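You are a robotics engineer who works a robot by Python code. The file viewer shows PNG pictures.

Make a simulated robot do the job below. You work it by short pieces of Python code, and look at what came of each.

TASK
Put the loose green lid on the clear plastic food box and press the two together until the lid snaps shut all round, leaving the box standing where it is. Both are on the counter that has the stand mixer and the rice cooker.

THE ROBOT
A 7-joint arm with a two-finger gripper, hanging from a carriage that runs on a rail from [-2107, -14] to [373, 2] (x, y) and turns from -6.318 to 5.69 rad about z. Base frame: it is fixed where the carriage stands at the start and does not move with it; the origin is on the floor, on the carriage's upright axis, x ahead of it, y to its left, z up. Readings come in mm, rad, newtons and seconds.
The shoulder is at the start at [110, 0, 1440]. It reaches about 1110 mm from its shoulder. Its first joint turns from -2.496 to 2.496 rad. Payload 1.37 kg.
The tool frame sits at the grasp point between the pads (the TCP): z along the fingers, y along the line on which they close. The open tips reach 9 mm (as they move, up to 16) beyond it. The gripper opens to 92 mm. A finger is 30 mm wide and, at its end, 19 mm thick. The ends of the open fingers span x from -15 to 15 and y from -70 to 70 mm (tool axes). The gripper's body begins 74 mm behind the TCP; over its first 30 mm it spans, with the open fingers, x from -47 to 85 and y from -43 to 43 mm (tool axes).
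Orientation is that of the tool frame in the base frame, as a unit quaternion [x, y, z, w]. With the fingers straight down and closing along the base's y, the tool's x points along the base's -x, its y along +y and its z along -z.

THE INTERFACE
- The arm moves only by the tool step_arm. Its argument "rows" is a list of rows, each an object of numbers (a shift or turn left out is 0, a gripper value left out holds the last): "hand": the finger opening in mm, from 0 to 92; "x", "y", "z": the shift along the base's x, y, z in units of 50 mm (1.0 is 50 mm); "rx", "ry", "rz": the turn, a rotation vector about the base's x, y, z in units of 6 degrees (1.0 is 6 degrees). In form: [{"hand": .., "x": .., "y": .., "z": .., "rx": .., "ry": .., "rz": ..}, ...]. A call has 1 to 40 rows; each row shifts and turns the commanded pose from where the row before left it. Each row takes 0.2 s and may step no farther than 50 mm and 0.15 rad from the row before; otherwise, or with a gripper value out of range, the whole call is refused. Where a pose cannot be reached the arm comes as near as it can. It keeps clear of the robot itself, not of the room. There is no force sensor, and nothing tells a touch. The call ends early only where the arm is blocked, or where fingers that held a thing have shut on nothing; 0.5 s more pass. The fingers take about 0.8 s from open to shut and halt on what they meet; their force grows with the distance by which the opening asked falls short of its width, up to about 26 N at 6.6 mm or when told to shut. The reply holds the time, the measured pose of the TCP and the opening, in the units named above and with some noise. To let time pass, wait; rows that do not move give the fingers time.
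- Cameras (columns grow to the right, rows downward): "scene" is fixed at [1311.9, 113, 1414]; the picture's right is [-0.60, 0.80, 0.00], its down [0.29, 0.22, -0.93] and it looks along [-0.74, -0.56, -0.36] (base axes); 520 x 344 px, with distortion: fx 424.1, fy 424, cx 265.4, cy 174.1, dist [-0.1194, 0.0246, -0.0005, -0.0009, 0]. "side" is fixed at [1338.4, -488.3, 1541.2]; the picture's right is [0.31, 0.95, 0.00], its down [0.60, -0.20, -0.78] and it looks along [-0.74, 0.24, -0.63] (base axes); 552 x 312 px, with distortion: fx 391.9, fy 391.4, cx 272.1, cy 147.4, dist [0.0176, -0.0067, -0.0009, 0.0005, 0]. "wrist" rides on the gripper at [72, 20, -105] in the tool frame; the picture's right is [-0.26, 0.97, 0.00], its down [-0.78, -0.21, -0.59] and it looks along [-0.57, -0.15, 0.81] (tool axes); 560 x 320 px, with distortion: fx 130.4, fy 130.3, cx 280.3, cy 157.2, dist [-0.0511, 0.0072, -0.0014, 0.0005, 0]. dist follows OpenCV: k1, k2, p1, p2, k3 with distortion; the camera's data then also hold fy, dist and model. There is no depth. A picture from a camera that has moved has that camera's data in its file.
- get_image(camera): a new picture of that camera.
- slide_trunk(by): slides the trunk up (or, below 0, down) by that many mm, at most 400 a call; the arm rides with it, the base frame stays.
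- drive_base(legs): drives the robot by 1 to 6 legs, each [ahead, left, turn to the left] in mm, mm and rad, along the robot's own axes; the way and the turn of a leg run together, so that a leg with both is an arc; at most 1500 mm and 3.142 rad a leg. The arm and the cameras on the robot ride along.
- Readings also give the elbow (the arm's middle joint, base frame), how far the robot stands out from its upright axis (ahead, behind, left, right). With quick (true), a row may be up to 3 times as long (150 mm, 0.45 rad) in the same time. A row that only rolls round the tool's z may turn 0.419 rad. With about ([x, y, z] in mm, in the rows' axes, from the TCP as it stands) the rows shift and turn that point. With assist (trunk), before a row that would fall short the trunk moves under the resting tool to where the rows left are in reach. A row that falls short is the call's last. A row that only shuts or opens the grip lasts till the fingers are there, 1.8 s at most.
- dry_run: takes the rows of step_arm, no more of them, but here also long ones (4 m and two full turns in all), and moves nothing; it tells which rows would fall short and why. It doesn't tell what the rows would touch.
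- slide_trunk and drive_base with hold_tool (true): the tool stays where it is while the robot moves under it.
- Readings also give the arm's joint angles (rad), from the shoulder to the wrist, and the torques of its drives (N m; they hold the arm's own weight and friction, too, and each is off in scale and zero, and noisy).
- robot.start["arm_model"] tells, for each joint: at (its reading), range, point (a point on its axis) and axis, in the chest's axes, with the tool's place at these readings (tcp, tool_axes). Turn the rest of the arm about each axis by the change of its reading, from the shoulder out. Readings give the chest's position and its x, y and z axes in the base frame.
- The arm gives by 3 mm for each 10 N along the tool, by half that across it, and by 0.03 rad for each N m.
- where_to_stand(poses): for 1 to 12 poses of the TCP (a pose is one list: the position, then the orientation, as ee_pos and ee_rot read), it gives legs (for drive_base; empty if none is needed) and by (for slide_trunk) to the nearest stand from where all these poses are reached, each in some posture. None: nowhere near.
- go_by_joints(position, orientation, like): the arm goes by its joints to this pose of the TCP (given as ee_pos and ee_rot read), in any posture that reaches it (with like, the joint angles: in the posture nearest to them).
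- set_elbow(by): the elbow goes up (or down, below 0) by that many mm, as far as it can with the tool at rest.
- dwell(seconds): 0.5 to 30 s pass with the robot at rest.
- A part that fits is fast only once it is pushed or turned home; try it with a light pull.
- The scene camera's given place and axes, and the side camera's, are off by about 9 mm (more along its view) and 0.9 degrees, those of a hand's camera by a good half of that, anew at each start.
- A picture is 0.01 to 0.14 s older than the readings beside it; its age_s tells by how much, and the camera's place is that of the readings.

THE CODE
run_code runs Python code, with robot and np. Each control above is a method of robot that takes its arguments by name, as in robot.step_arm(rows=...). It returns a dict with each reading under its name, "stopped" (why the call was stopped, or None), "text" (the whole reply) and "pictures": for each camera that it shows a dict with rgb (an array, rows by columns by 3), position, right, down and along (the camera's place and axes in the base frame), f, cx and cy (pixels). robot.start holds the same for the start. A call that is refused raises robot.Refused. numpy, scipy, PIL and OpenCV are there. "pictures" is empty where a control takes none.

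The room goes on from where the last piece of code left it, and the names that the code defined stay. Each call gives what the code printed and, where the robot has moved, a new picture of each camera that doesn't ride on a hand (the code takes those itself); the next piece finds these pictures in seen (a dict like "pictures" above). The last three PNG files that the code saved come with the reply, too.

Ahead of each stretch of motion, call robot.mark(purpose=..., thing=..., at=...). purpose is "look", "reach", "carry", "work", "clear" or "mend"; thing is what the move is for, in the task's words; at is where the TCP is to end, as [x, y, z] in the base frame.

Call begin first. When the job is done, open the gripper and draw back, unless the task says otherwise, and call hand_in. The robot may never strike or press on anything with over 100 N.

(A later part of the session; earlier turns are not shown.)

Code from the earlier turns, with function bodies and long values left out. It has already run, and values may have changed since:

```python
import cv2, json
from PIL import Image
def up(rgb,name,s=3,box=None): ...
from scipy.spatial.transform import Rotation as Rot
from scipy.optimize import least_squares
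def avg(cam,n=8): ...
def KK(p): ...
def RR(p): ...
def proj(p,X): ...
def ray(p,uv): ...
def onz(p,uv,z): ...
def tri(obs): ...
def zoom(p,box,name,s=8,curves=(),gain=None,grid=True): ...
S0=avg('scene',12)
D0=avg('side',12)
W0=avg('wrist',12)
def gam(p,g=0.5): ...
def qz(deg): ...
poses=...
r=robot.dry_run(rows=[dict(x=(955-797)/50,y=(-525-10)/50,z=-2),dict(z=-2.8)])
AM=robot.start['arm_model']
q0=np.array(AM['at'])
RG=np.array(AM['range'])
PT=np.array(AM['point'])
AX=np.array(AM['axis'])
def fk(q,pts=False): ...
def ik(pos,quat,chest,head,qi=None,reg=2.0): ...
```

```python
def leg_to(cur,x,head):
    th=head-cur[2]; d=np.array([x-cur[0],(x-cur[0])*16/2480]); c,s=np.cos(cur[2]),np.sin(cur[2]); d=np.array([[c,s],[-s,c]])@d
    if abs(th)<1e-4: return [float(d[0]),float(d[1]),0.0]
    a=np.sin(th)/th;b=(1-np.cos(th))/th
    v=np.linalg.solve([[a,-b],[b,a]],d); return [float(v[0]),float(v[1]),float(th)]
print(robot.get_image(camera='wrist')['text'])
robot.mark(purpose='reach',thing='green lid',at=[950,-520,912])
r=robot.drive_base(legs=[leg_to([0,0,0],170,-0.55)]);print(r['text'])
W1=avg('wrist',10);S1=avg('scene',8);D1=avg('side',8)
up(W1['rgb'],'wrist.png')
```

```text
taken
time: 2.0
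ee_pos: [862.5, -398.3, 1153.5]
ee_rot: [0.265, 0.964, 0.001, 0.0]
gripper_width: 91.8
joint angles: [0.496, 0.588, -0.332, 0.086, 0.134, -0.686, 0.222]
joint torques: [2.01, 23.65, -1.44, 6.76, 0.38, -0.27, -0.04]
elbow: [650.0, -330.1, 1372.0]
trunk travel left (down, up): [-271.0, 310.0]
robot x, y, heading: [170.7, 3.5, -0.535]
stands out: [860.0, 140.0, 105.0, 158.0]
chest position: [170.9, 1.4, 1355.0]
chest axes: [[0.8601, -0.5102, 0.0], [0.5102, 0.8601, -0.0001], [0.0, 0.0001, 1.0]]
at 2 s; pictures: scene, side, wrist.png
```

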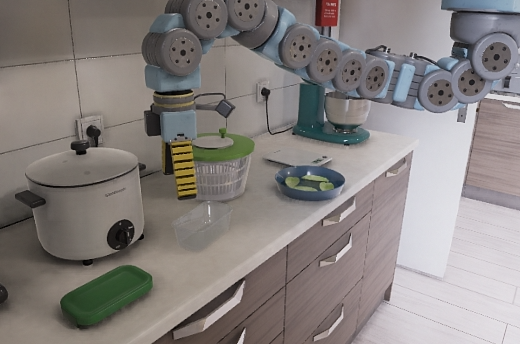

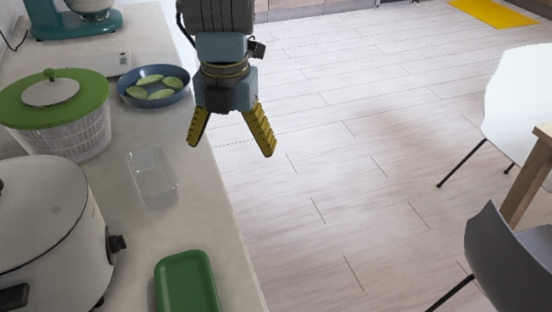

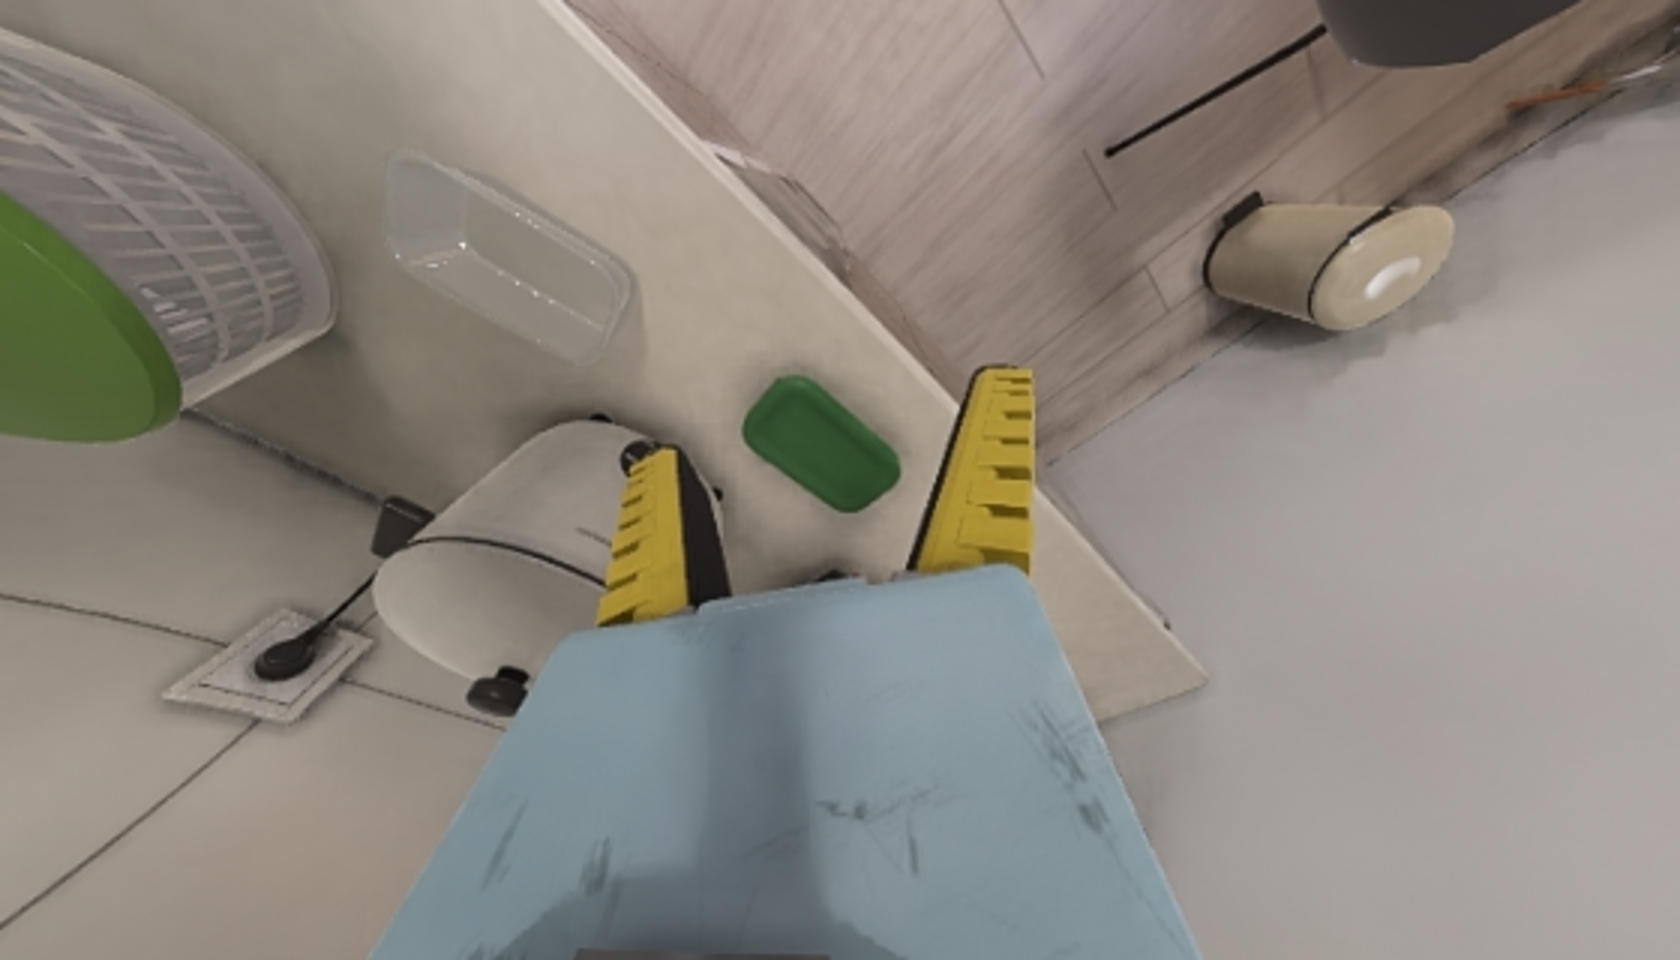

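```python
R1=r
zoom(W1,(120,40,222,130),'a.png',12,gain=(0.5,99.7))
zoom(gam(W1),(238,115,310,180),'b.png',16,gain=(0.1,99.9))
zoom(D0,(115,138,187,216),'c.png',14,gain=(0.5,99.5))
print({k:v for k,v in W1.items() if k not in('rgb','f32')})
ps=[robot.get_image(camera='wrist')['pictures']['wrist'] for _ in range(5)]
for p in ps: print(p['position'],p['right'],p['along'])
```

```text
{'position': array([ 810.1, -344.1, 1258.8]), 'right': array([0.7176, 0.6965, 0.0016]), 'down': array([ 0.5624, -0.5807,  0.5886]), 'along': array([ 0.4108, -0.4215, -0.8084]), 'f': 130.4, 'cx': 280.3, 'cy': 157.2, 'fy': 130.3, 'dist': array([-0.0511,  0.0072, -0.0014,  0.0005,  0.    ]), 'model': 'radial', 'age_s': 0.023}
[ 810.1 -344.1 1258.8] [0.7176 0.6965 0.0016] [ 0.4108 -0.4215 -0.8084]
[ 810.1 -344.1 1258.8] [0.7176 0.6965 0.0016] [ 0.4108 -0.4215 -0.8084]
[ 810.1 -344.1 1258.8] [0.7176 0.6965 0.0016] [ 0.4108 -0.4215 -0.8084]
[ 810.1 -344.1 1258.8] [0.7176 0.6965 0.0016] [ 0.4108 -0.4215 -0.8084]
[ 810.1 -344.1 1258.8] [0.7176 0.6965 0.0016] [ 0.4108 -0.4215 -0.8084]
at 2 s; pictures: a.png, b.png, c.png
```

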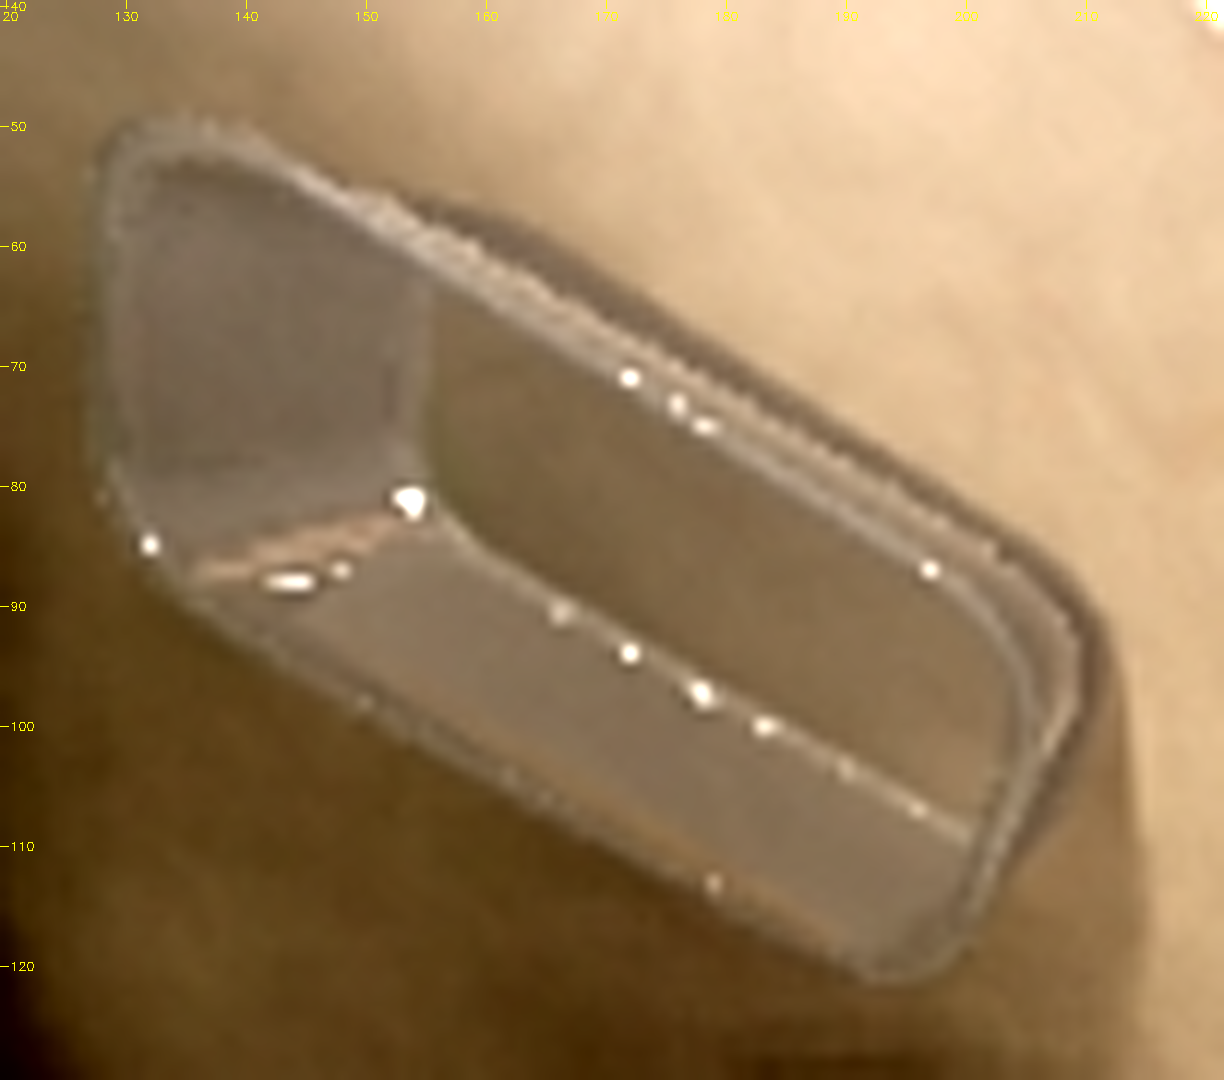

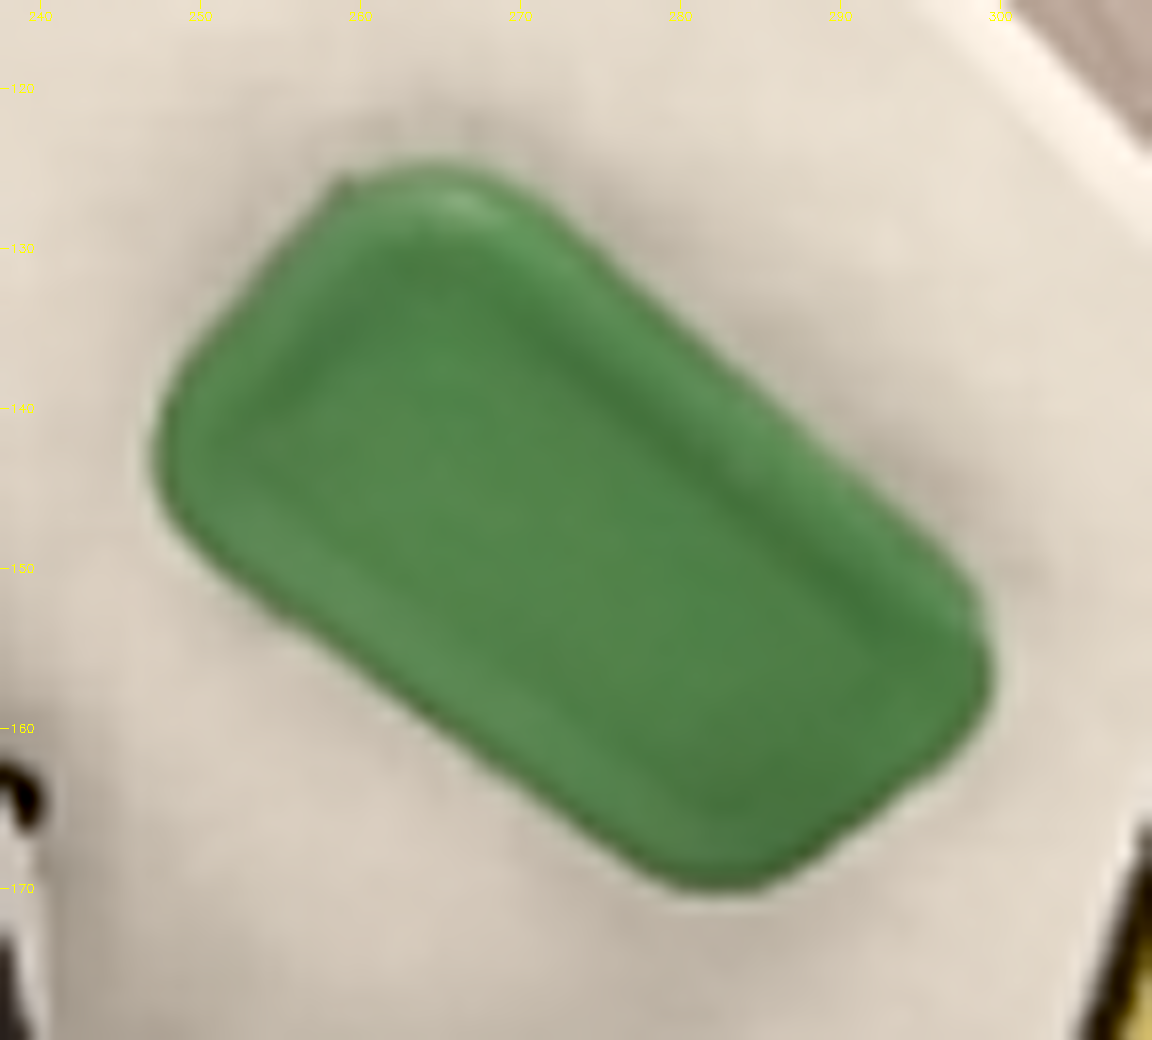

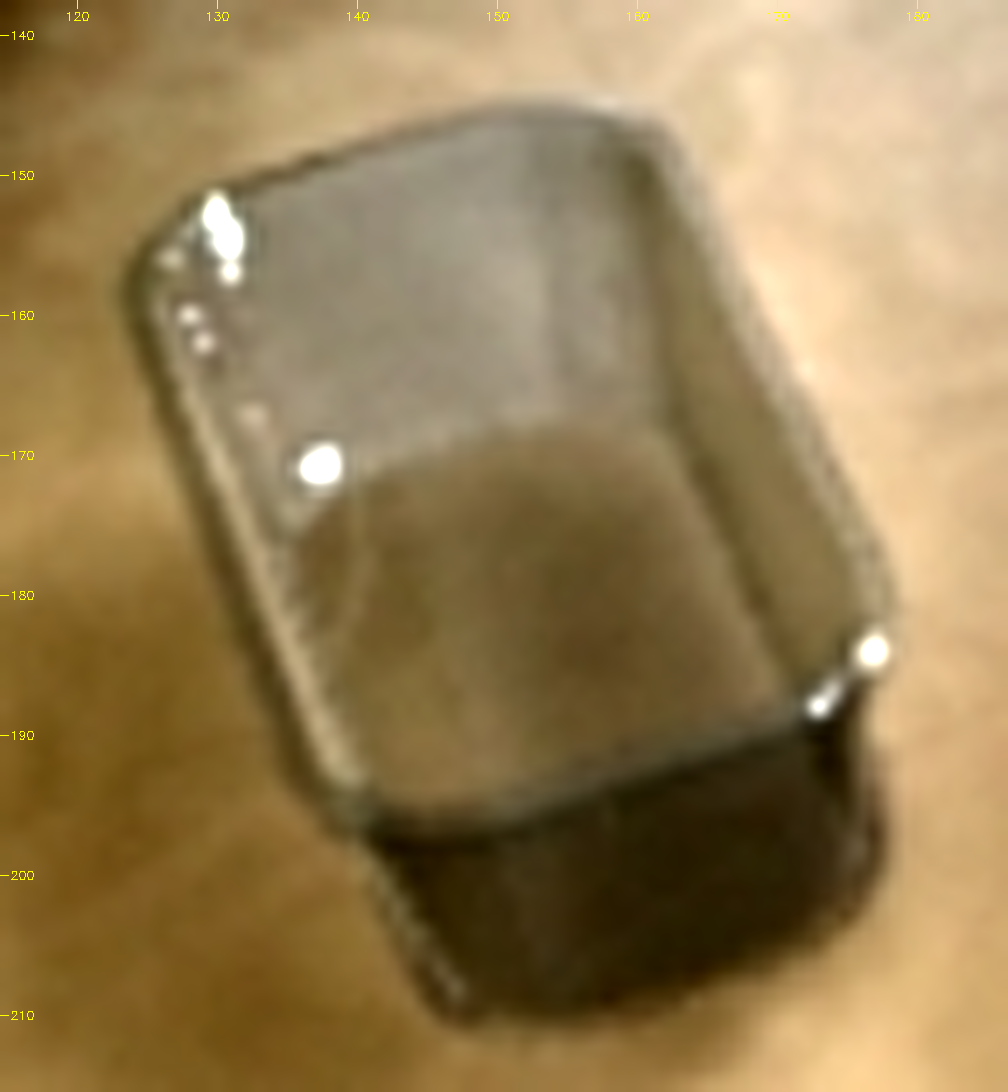

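```python
r=robot.drive_base(legs=[leg_to(R1['robot x, y, heading'],365,-0.72)]);print(r['text']);R2=r
W2=avg('wrist',10);S2=avg('scene',8);D2=avg('side',8)
up(W2['rgb'],'wrist.png')
```

```text
time: 3.7
ee_pos: [971.3, -517.8, 1152.5]
ee_rot: [0.353, 0.936, 0.0, 0.0]
gripper_width: 91.8
joint angles: [0.496, 0.588, -0.332, 0.086, 0.134, -0.686, 0.222]
joint torques: [1.71, 23.12, -1.06, 6.06, 0.48, -0.21, -0.03]
elbow: [772.5, -411.2, 1369.5]
trunk travel left (down, up): [-271.0, 310.0]
robot x, y, heading: [363.8, 2.6, -0.721]
stands out: [860.0, 140.0, 105.0, 158.0]
chest position: [365.6, 2.7, 1354.7]
chest axes: [[0.7515, -0.6598, 0.0], [0.6598, 0.7515, -0.0001], [0.0001, 0.0001, 1.0]]
at 4 s; pictures: scene, side, wrist.png
```

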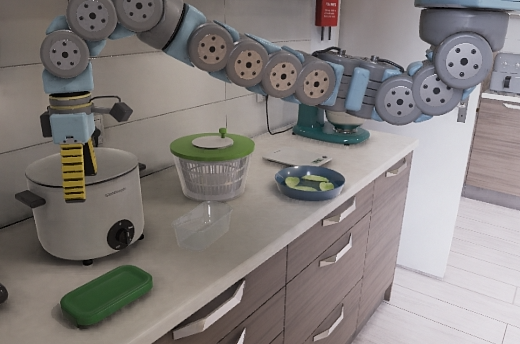

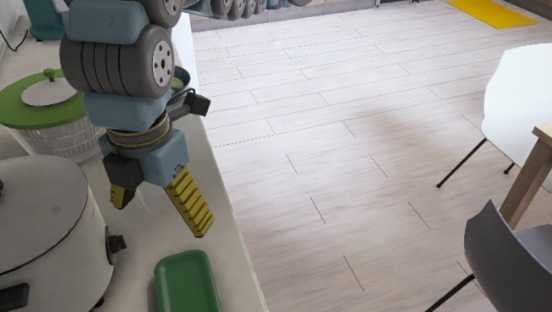

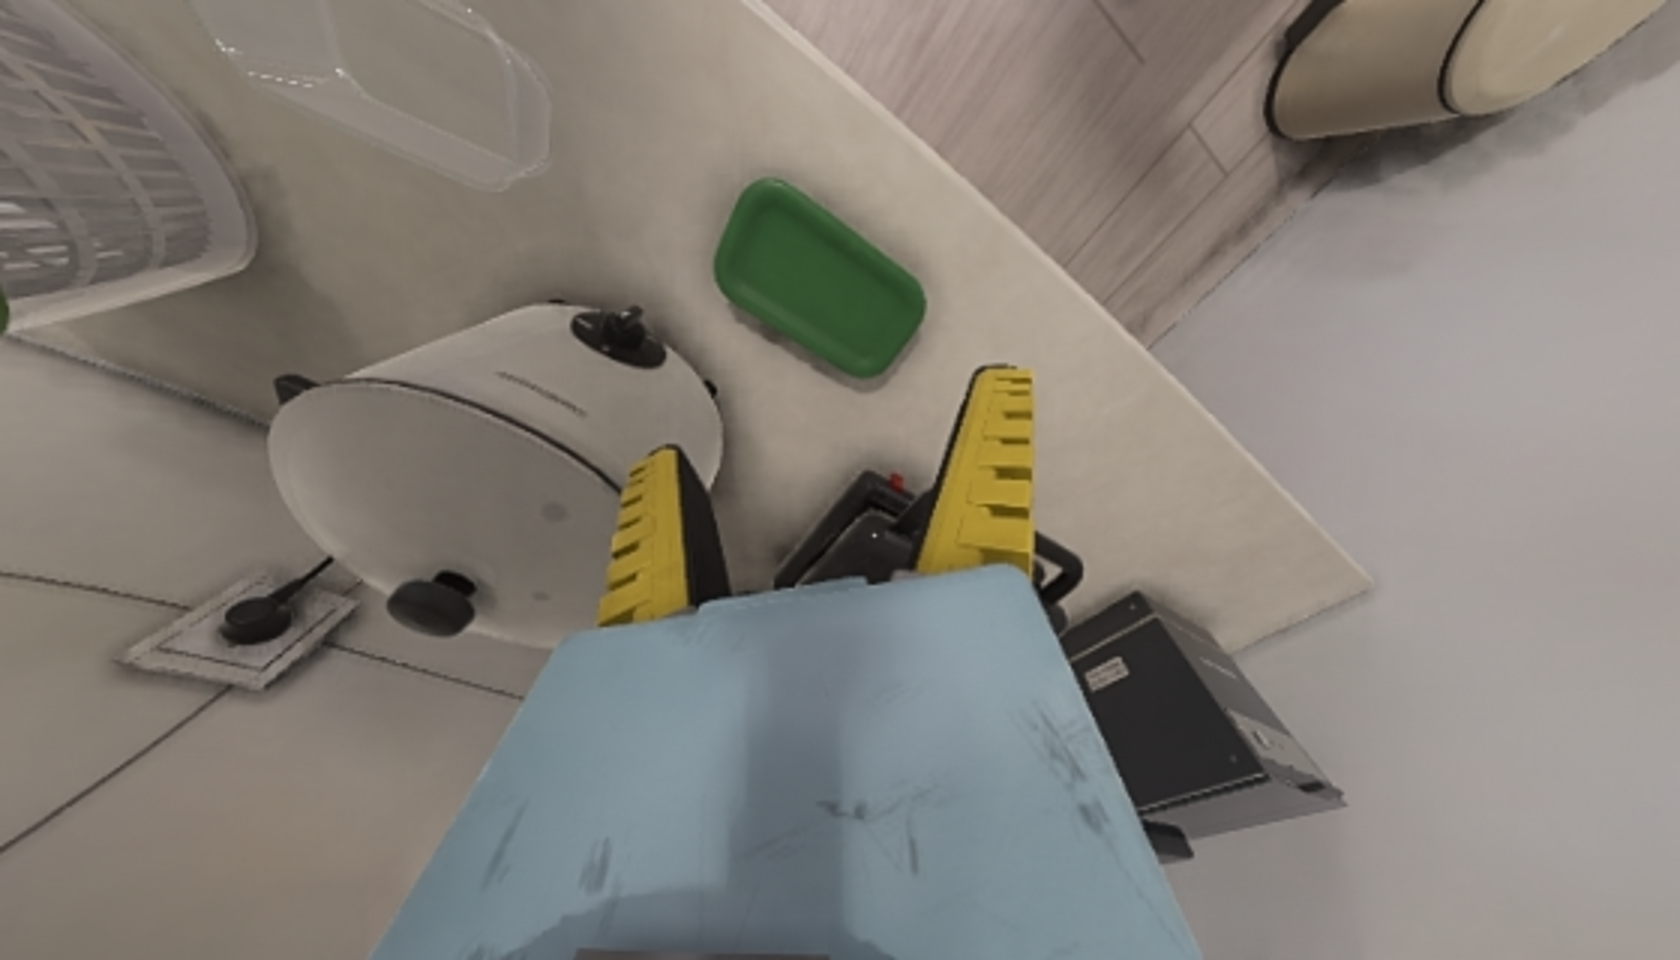

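```python
print(W2['position'],W2['right'],W2['along'])
def blue(p):
    a=p['f32'];b=(a[...,2]-a[...,0])/(a.sum(2)+1);q=dict(p);q['f32']=np.repeat(b[...,None],3,2)*1000;return q
zoom(W2,(55,0,195,72),'a.png',10,gain=(0.5,99.7))
zoom(blue(W1),(120,40,222,130),'b.png',12,gain=(0.5,99.7))
zoom(W0,(0,65,122,148),'c.png',11,gain=(2,99))
for p,rr in ((W0,robot.start),(W1,R1),(W2,R2)):
    Rt=Rot.from_quat(rr['ee_rot']).as_matrix();print(Rt.T@(p['position']-rr['ee_pos']),(RR(p)@Rt).round(4).tolist())
```

```text
[ 929.9 -455.2 1259.5] [ 0.8337  0.5522 -0.0015] [ 0.325  -0.4927 -0.8072]
[  70.93847152   19.27152306 -106.66152848] [[-0.2609, 0.9654, 0.0011], [-0.7802, -0.2101, -0.5891], [-0.5685, -0.1546, 0.808]]
[  72.79784317   20.00196534 -105.22302701] [[-0.2607, 0.9654, 0.0002], [-0.7799, -0.2105, -0.5894], [-0.569, -0.1538, 0.8078]]
[  72.42758195   19.67143544 -107.        ] [[-0.2615, 0.9652, 0.0014], [-0.7794, -0.2102, -0.5903], [-0.5694, -0.1554, 0.8072]]
at 4 s; pictures: a.png, b.png, c.png
```

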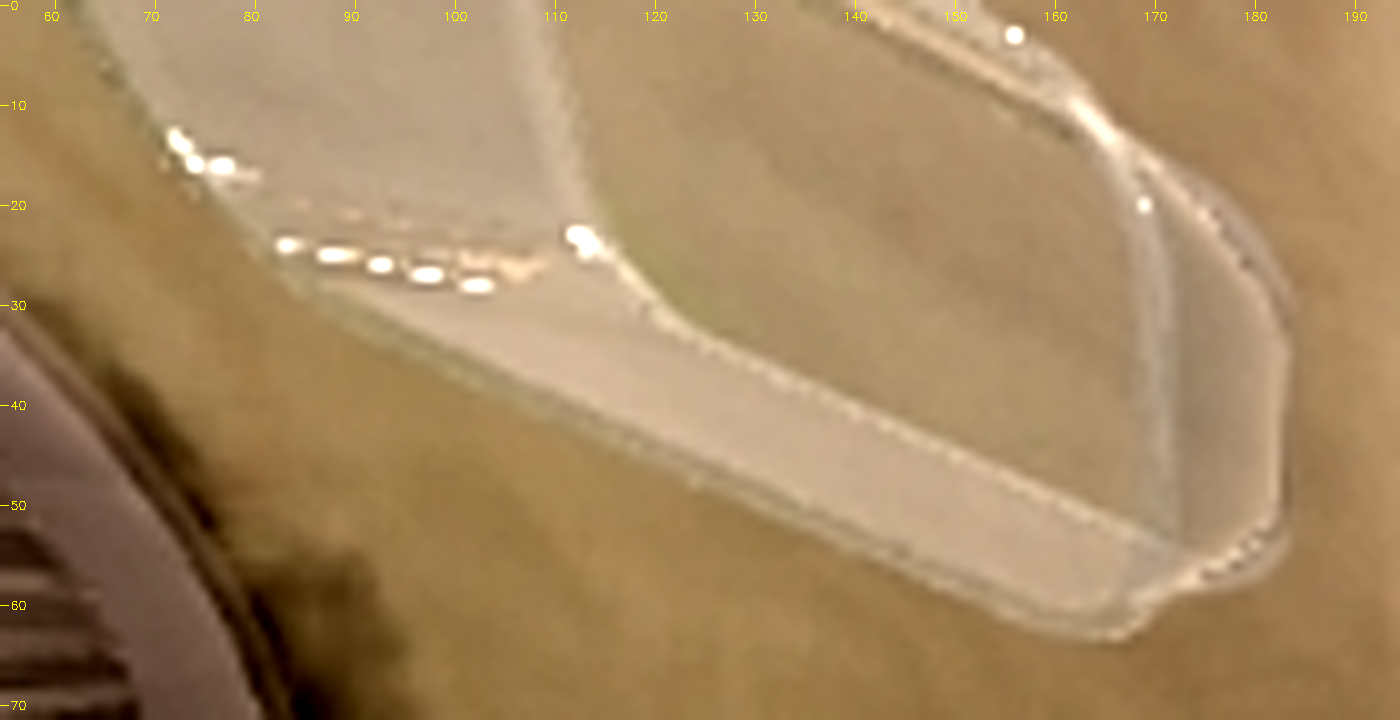

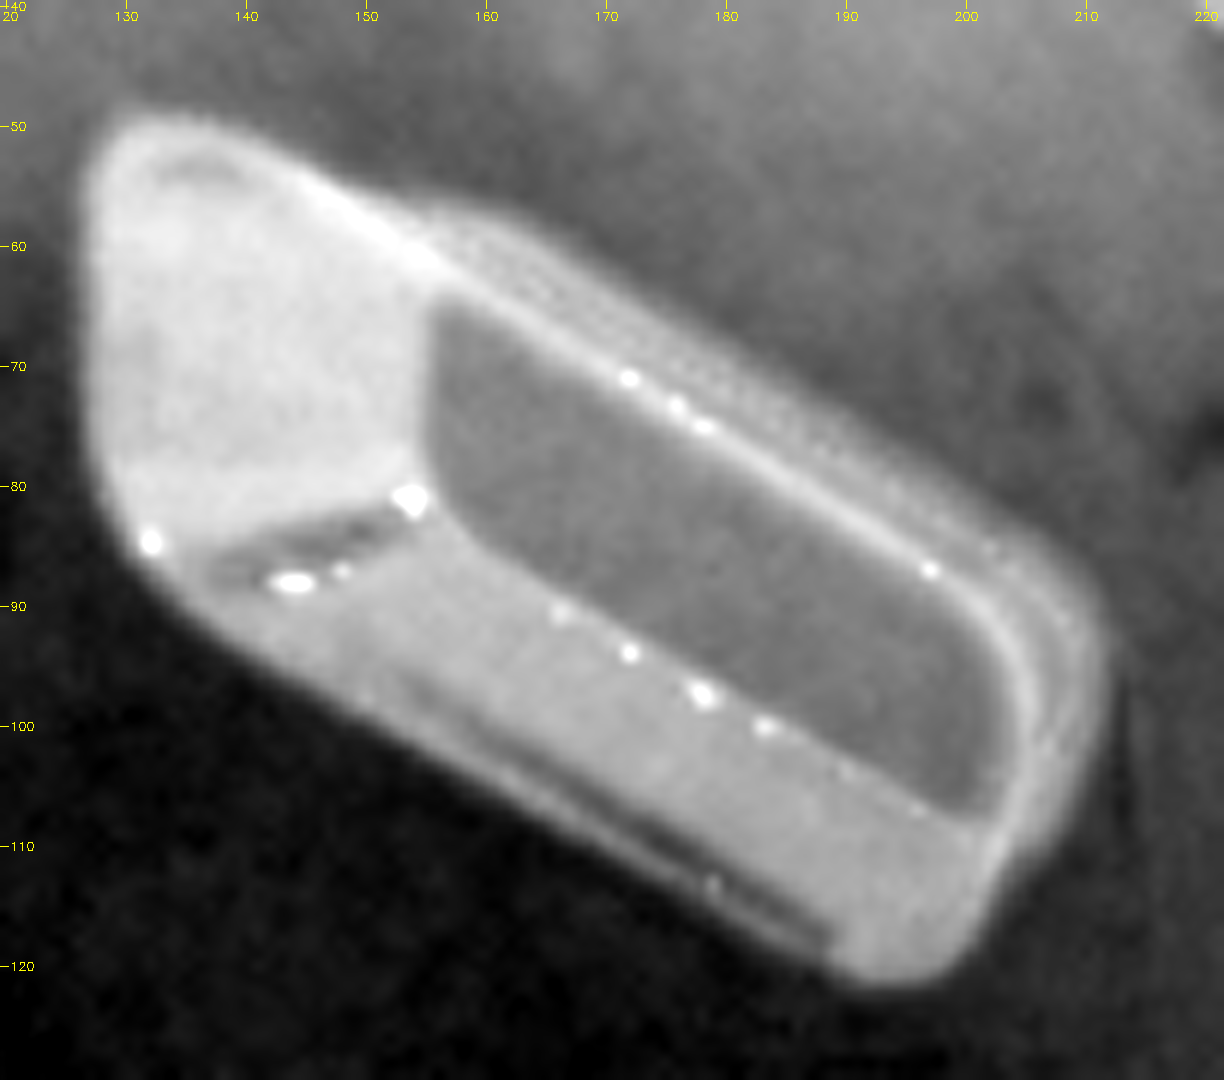

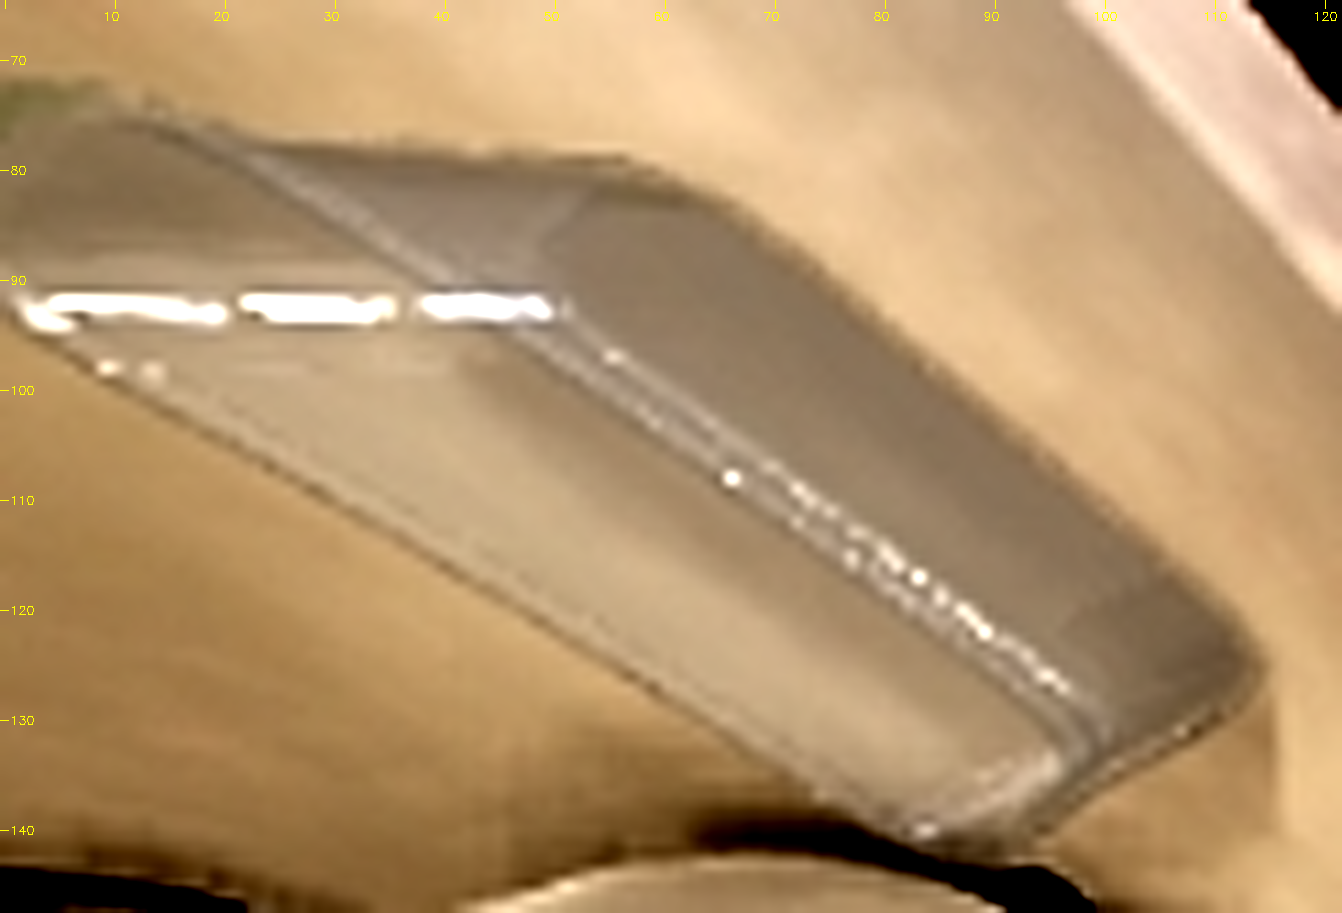

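```python
from scipy.ndimage import map_coordinates, gaussian_filter
from scipy.spatial import ConvexHull
def green(p):
    a=p['f32'];return a[...,1]-(a[...,0]+a[...,2])/2
def lid_contour(p,seed,step=2):
    g=green(p);a=p['f32'];m=((g>10)&(a[...,1]>a[...,0]*1.12)&(a[...,1]>a[...,2]*1.12)).astype(np.uint8)
    n,lab=cv2.connectedComponents(m);l=lab[int(seed[1]),int(seed[0])];assert l>0
    mm=(lab==l).astype(np.uint8);c=max(cv2.findContours(mm,cv2.RETR_EXTERNAL,cv2.CHAIN_APPROX_NONE)[0],key=len)[:,0].astype(float)
    cs=gaussian_filter(c,(2,0),mode='wrap');t=np.roll(cs,-1,0)-np.roll(cs,1,0);nn=np.c_[-t[:,1],t[:,0]];nn/=np.linalg.norm(nn,axis=1)[:,None]+1e-9
    if np.mean(np.sum(nn*(cs-cs.mean(0)),1))<0: nn=-nn
    out=[];s=np.arange(-3,3.01,.1);H,Wd=g.shape
    for P,N in zip(cs[::step],nn[::step]):
        if not(3<P[0]<Wd-4 and 3<P[1]<H-4): continue
        Q=P+s[:,None]*N;v=map_coordinates(g,[Q[:,1],Q[:,0]],order=1);hi=v[5:15].mean();lo=v[-5:].mean()
        if hi-lo<8 or lo>8: continue
        k=np.where(v>(hi+lo)/2)[0][-1];out.append(Q[k]+.05*N)
    return np.array(out)
LC={'S0':lid_contour(S0,(105,295)),'D0':lid_contour(D0,(185,285)),'W0':lid_contour(W0,(160,178)),'W1':lid_contour(W1,(272,148)),'W2':lid_contour(W2,(272,92))}
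def montage(items,name,s=10,h=16,cols=4):
    T=[]
    for lab,p,(u,v) in items:
        x0=int(np.clip(round(u)-h,0,p['rgb'].shape[1]-2*h));y0=int(np.clip(round(v)-h,0,p['rgb'].shape[0]-2*h))
        zoom(p,(x0,y0,x0+2*h,y0+2*h),'/tmp/t.bmp',s,curves=[([(u,v)],(255,0,0))],gain=(0,100));a=np.array(Image.open('/tmp/t.bmp'));cv2.putText(a,lab,(40,2*h*s-8),0,.5,(0,255,255),1);T.append(a)
    while len(T)%cols:T.append(T[0]*0)
    Image.fromarray(np.vstack([np.hstack(T[i:i+cols]) for i in range(0,len(T),cols)])).save(name)
V=dict(S0=S0,D0=D0,W0=W0,W1=W1,W2=W2)
f3=lambda X,Y:((X+.5)/3-.5,(Y+.5)/3-.5)
FE={'dot':{'S0':f3(261,518),'D0':f3(167,629),'W2':f3(553,511),'W0':f3(155,653)},
 'dot2':{'S0':f3(195,484),'W2':f3(540,596)},
 'knob':{'S0':f3(240,435),'W1':f3(497,695),'W2':f3(430,607)},
 'logo':{'S0':f3(346,576),'W0':f3(199,578),'W2':f3(543,394),'D0':f3(280,628)},
 'foot':{'S0':f3(263,787),'D0':f3(302,907),'W0':f3(394,526),'W1':f3(718,494),'W2':f3(711,388)},
 'corner':{'W1':f3(1208,683),'W2':f3(1374,583)},
 'spk':{'S0':f3(667,391),'D0':f3(147,216)},
 'leg':{'W0':f3(936,356),'W1':f3(1108,153)},
 'red':{'W0':f3(510,629),'W2':f3(897,482)}}
montage([(k+' '+v,V[v],uv) for k in FE for v,uv in FE[k].items()],'a.png',s=9,h=13,cols=7)
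zoom(S0,(48,258,160,338),'b.png',10,curves=[(LC['S0'],(255,0,0))])
zoom(W2,(230,50,320,135),'c.png',10,curves=[(LC['W2'],(255,0,0))])
```

```text
at 4 s; pictures: a.png, b.png, c.png
```

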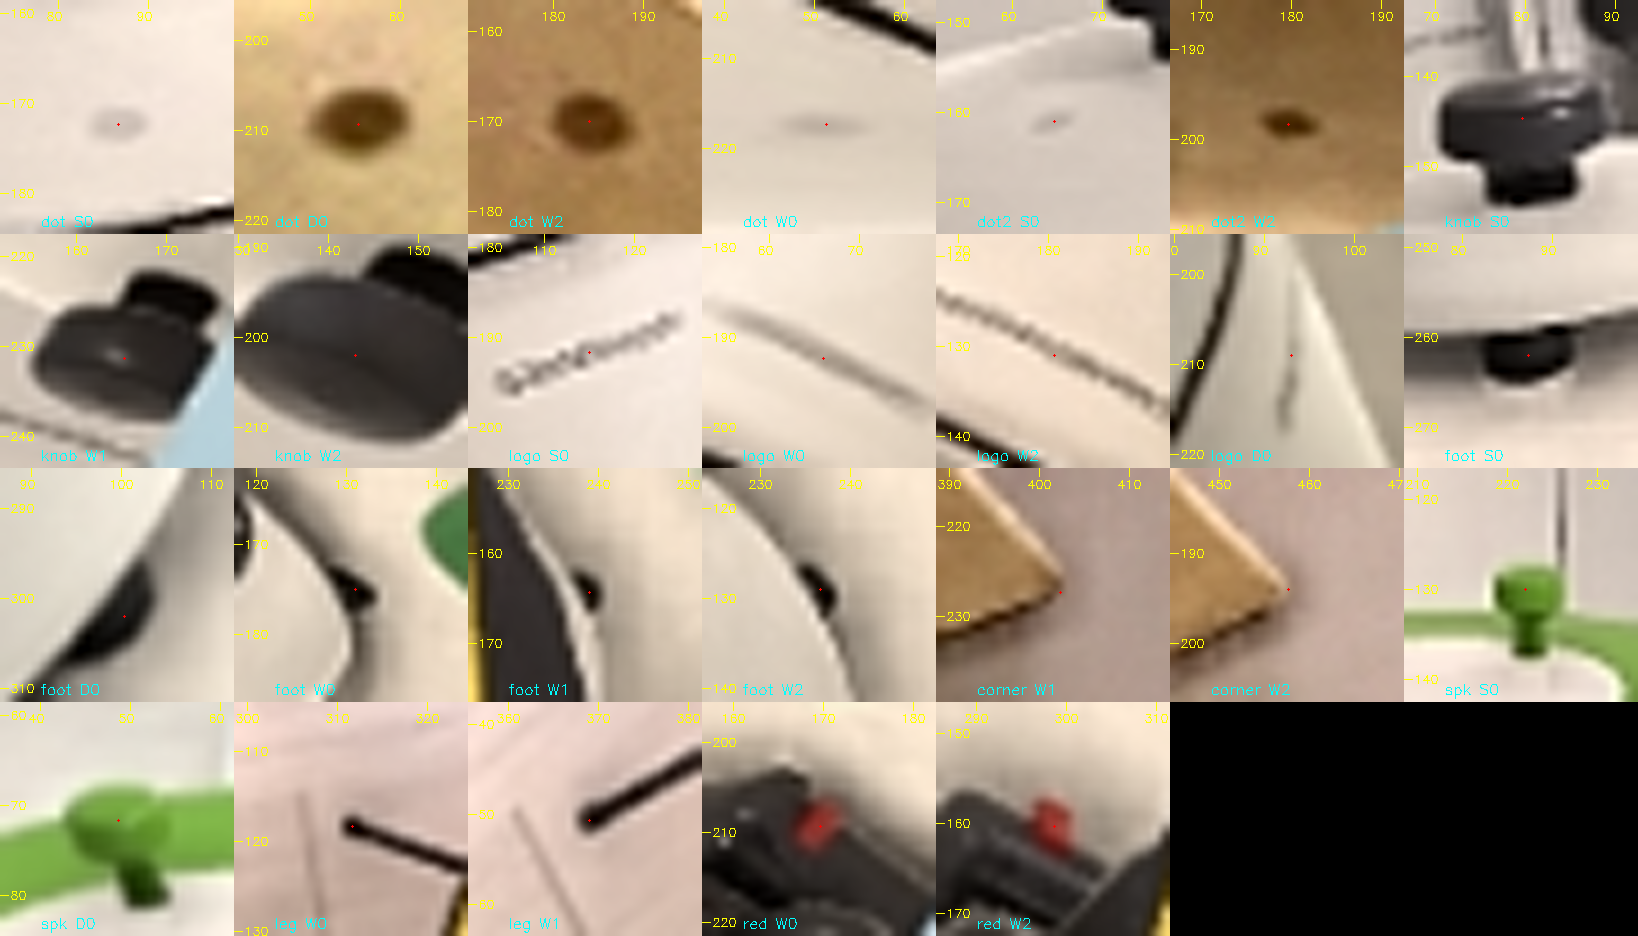

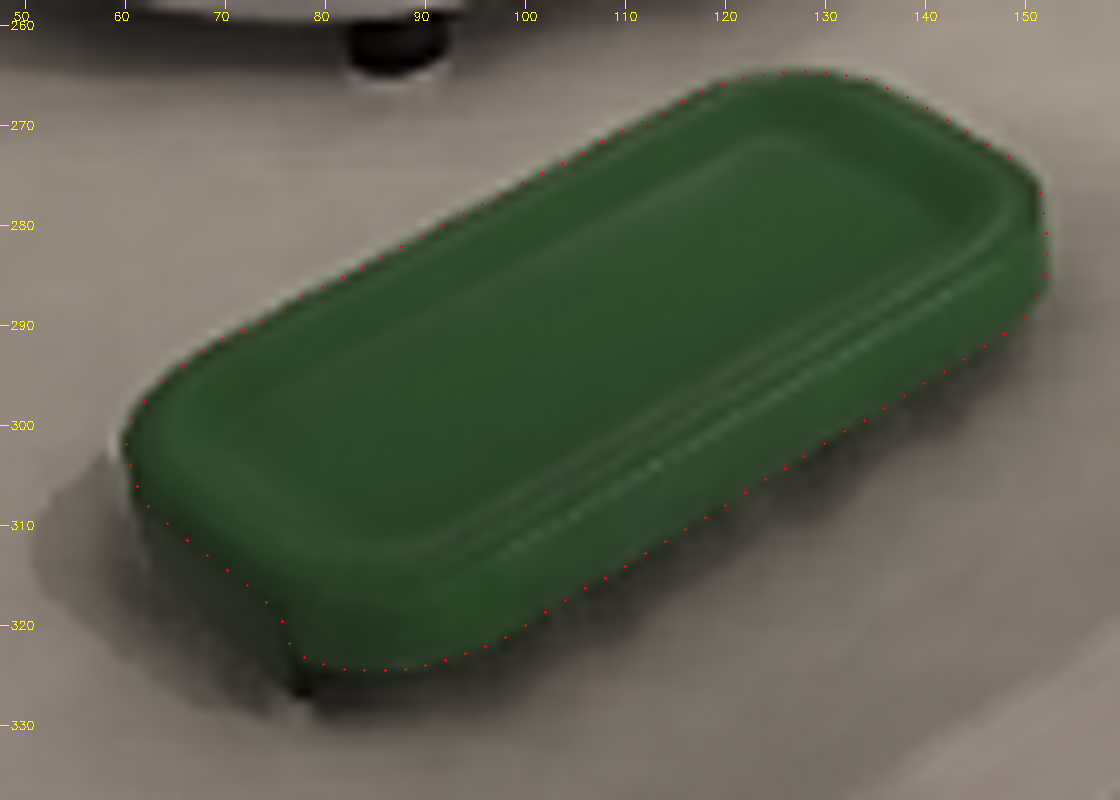

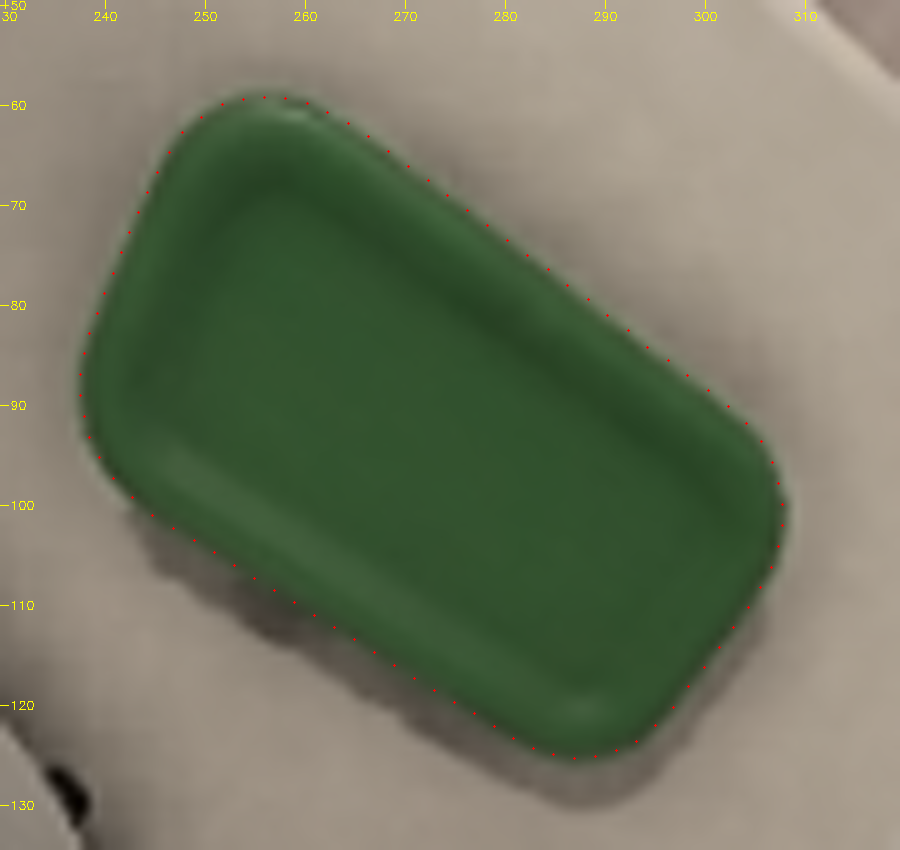

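```python
c=LC['S0'];LC['S0']=c[~((c[:,0]<79)&(c[:,1]>305))]
c=LC['W0'];LC['W0']=c[~((c[:,0]>142)&(c[:,0]<155)&(c[:,1]<166))]
FE.pop('foot');FE.pop('logo')
FE['dot']['W2']=(184.2,170.2);FE['dot']['D0']=(55.5,209.1);FE['dot']['W0']=(51.0,217.5);FE['dot2']['S0']=(64.4,161.2);FE['dot2']['W2']=(179.9,198.2)
FE['corner']={'W1':(402.7,226.6),'W2':(457.4,194.0)};FE['red']={'W0':(169.3,209.3),'W2':(298.4,160.2)};FE['spk']={'S0':(222.4,130.3),'D0':(48.6,72.2)}
FE['leg2']={'W0':f3(919,207),'D0':None};FE.pop('leg2')
FS={'dot':.25,'dot2':.3,'knob':.8,'corner':.5,'spk':.4,'leg':.35,'red':.5}
def rrect(L,W,r,n=8):
    r=max(min(r,W/2-.01),.1);P=[]
    for k,(sx,sy) in enumerate([(1,1),(-1,1),(-1,-1),(1,-1)]):
        a=np.linspace(k*np.pi/2,(k+1)*np.pi/2,n);P.append(np.c_[sx*(L/2-r)+r*np.cos(a),sy*(W/2-r)+r*np.sin(a)])
    return np.vstack(P)
def sec(L,W,r,ins,z): a=rrect(L-2*ins,W-2*ins,r-ins);return np.c_[a,np.full(len(a),z)]
def place(P,x,y,z,yaw,rx=0,ry=0): return P@Rot.from_euler('xyz',[rx,ry,yaw],degrees=True).as_matrix().T+[x,y,z]
def lid_local(d):
    e=d['le'];return np.vstack([sec(d['lL'],d['lW'],d['lr'],e*(1-np.sin(a)),-e*(1-np.cos(a))) for a in np.linspace(0,np.pi/2,4)]+[sec(d['lL'],d['lW'],d['lr'],0,-d['lh'])])
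def box_parts(d):
    rim=np.vstack([sec(d['bL'],d['bW'],d['br'],0,-d['bt']),sec(d['bL'],d['bW'],d['br'],0,-.8),sec(d['bL'],d['bW'],d['br'],.8,0)])
    bot=rrect(d['bL2'],d['bW2'],d['br2']);body=np.vstack([sec(d['bL'],d['bW'],d['br'],d['bi'],-2),np.c_[bot,np.full(len(bot),-d['bh'])]])
    return [place(P,d['bx'],d['by'],d['bz'],d['ba']) for P in (rim,body)]
def norm_uv(p,uv): d=ray(p,uv)@RR(p).T;return d[:,:2]/d[:,2:]
def nproj(p,X): c=(X-p['position'])@RR(p).T;return c[:,:2]/c[:,2:]
def sdist(p,X,n):
    eq=ConvexHull(nproj(p,X)).equations;return (n@eq[:,:2].T+eq[:,2]).max(1)*p['f']
def corr(p,e):
    q={k:v for k,v in p.items()};R=RR(p);q['position']=p['position']+np.array(e[:3])@R
    R2=Rot.from_rotvec(np.radians(e[3:6])).as_matrix().T@R;q['right'],q['down'],q['along']=R2;return q
def cam(d,v,p=None):
    e=np.array([d[v[0]+'c%d'%i] for i in range(6)])
    if v+'n0' in d: e=e+np.array([d[v+'n%d'%i] for i in range(6)])
    return corr(V[v] if p is None else p,e)
PR=dict(lx=(950,50),ly=(-512,50),lz=(920,30),la=(3,20),lL=(160,30),lW=(85,20),lr=(20,8),lh=(14,5),le=(3,2),
 bx=(660,50),by=(-545,50),bz=(960,30),ba=(9,20),bL=(155,30),bW=(80,20),br=(18,8),bt=(3,1),bi=(3,1.5),bL2=(138,20),bW2=(66,20),br2=(14,6),bh=(58,20))
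for k,(sp,sr) in dict(S=(7,.6),D=(7,.6),W=(3.5,.35)).items():
    for i in range(6): PR[k+'c%d'%i]=(0,sp*(1.3 if i==2 else 1) if i<3 else sr)
def addview(v,p):
    V[v]=p
    for i in range(6): PR[v+'n%d'%i]=(0,.5 if i<3 else .06)
for v in ('W0','W1','W2'): addview(v,V[v])
BC={};EXTRA=[]
def solve(d0=None,verbose=True):
    keys=list(PR);mu=np.array([PR[k][0] for k in keys],float);sg=np.array([PR[k][1] for k in keys],float)
    x0=np.array([(d0 or {}).get(k,PR[k][0]) for k in keys],float)
    LN={v:norm_uv(V[v],c) for v,c in LC.items()};BN={v:norm_uv(V[v],c) for v,c in BC.items()}
    FN={k:{v:norm_uv(V[v],uv)[0] for v,uv in o.items()} for k,o in FE.items()}
    def res(x,rep=False):
        d=dict(zip(keys,x));C={v:cam(d,v) for v in V};out=[];info={}
        X=place(lid_local(d),d['lx'],d['ly'],d['lz'],d['la'])
        for v,n in LN.items(): e=sdist(C[v],X,n);info['L'+v]=e;out.append(e/.25*min(1,np.sqrt(20/len(e))))
        B=box_parts(d)
        for v,n in BN.items(): e=np.minimum(sdist(C[v],B[0],n),sdist(C[v],B[1],n));info['B'+v]=e;out.append(e/.35*min(1,np.sqrt(20/len(e))))
        for k,o in FN.items():
            A=np.zeros((3,3));b=np.zeros(3)
            for v,n in o.items():
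                dd=np.r_[n,1]@RR(C[v]);dd/=np.linalg.norm(dd);M=np.eye(3)-np.outer(dd,dd);A+=M;b+=M@C[v]['position']
            P=np.linalg.solve(A,b);e=np.concatenate([(nproj(C[v],P[None])[0]-n)*C[v]['f'] for v,n in o.items()]);info[k+str(P.round(0))]=e;out.append(e/FS[k])
        for fn in EXTRA: out.append(fn(d,C,info))
        if rep: return info
        return np.concatenate(out+[(x-mu)/sg])
    s=least_squares(res,x0,x_scale=sg,loss='soft_l1',f_scale=1.5,max_nfev=40)
    d=dict(zip(keys,s.x));sd=np.sqrt(np.diag(np.linalg.inv(s.jac.T@s.jac)))
    if verbose:
        print(' '.join('%s=%.2f(%.2f)'%(k,d[k],e) for k,e in zip(keys,sd) if 'n' not in k[1:4]))
        print({k:round(float(np.sqrt(np.mean(e**2))),2) for k,e in res(s.x,True).items()})
    return d
import time;t=time.time();d=solve();print(time.time()-t)
def outline(p,parts,step=2.):
    out=[]
    for i,X in enumerate(parts):
        n=nproj(p,X);h=ConvexHull(n);Vx=X[h.vertices];pts=[]
        for a,b in zip(Vx,np.roll(Vx,-1,0)):
            m=max(2,int(np.linalg.norm(a-b)*4));pts.append(a+(b-a)*np.arange(m)[:,None]/m)
        pts=np.vstack(pts);uv=proj(p,pts);s=np.r_[0,np.cumsum(np.linalg.norm(np.diff(uv,axis=0),axis=1))];idx=np.searchsorted(s,np.arange(0,s[-1],step))
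        t=np.roll(uv,-2,0)-np.roll(uv,2,0);N=np.c_[t[:,1],-t[:,0]];N/=np.linalg.norm(N,axis=1)[:,None]+1e-9
        keep=np.ones(len(idx),bool)
        for j,Y in enumerate(parts):
            if j!=i: keep&=sdist(p,Y,nproj(p,pts[idx]))>0
        out.append(np.c_[uv[idx],N[idx]][keep])
    return np.vstack(out)
BOXV={'S0':(165,192,240,258),'D0':(115,138,187,216),'W0':(0,65,122,148),'W1':(120,40,222,130),'W2':(55,0,195,72)}
def sheet(items,name,Wd=800,cols=2):
    T=[]
    for p,box,cv,g in items:
        s=max(1,min(Wd//(box[2]-box[0]),int(Wd*.8)//(box[3]-box[1])));zoom(p,box,'/tmp/t.bmp',s,curves=cv,gain=g);a=np.array(Image.open('/tmp/t.bmp'));z=np.zeros((int(Wd*.8),Wd,3),np.uint8);z[:a.shape[0],:a.shape[1]]=a;T.append(z)
    while len(T)%cols:T.append(T[0]*0)
    Image.fromarray(np.vstack([np.hstack(T[i:i+cols]) for i in range(0,len(T),cols)])).save(name)
sheet([(blue(V[v]),b,[(outline(cam(d,v),box_parts(d))[:,:2],(255,0,0))],(1,97)) for v,b in BOXV.items()],'a.png',600,3)
```

```text
lx=953.80(3.45) ly=-515.80(2.69) lz=923.44(4.47) la=0.28(0.25) lL=167.84(0.94) lW=96.71(0.56) lr=30.25(0.56) lh=15.75(0.74) le=1.96(1.49) bx=660.00(50.00) by=-545.00(50.00) bz=960.00(30.00) ba=9.00(20.00) bL=155.00(30.00) bW=80.00(20.00) br=18.00(8.00) bt=3.00(1.00) bi=3.00(1.50) bL2=138.00(20.00) bW2=66.00(20.00) br2=14.00(6.00) bh=58.00(20.00) Sc0=-0.27(4.90) Sc1=-1.33(4.71) Sc2=8.56(5.72) Sc3=0.06(0.24) Sc4=0.80(0.31) Sc5=-0.42(0.22) Dc0=-5.39(4.77) Dc1=4.73(4.13) Dc2=11.87(5.24) Dc3=-0.68(0.22) Dc4=0.19(0.30) Dc5=0.12(0.25) Wc0=4.14(3.00) Wc1=-0.09(2.82) Wc2=-4.57(3.90) Wc3=-0.20(0.17) Wc4=-0.22(0.17) Wc5=0.02(0.16)
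{'LS0': 0.1, 'LD0': 0.13, 'LW0': 0.15, 'LW1': 0.11, 'LW2': 0.09, 'dot[ 874. -666. 1100.]': 0.06, 'dot2[ 883. -738. 1111.]': 0.04, 'knob[ 833. -752. 1133.]': 0.15, 'corner[1901. -390.  904.]': 0.18, 'spk[ 385. -726. 1074.]': 0.04, 'leg[1246.  214.  -21.]': 0.14, 'red[1123. -635.  927.]': 0.05}
4.2051169872283936
at 4 s; pictures: a.png
```

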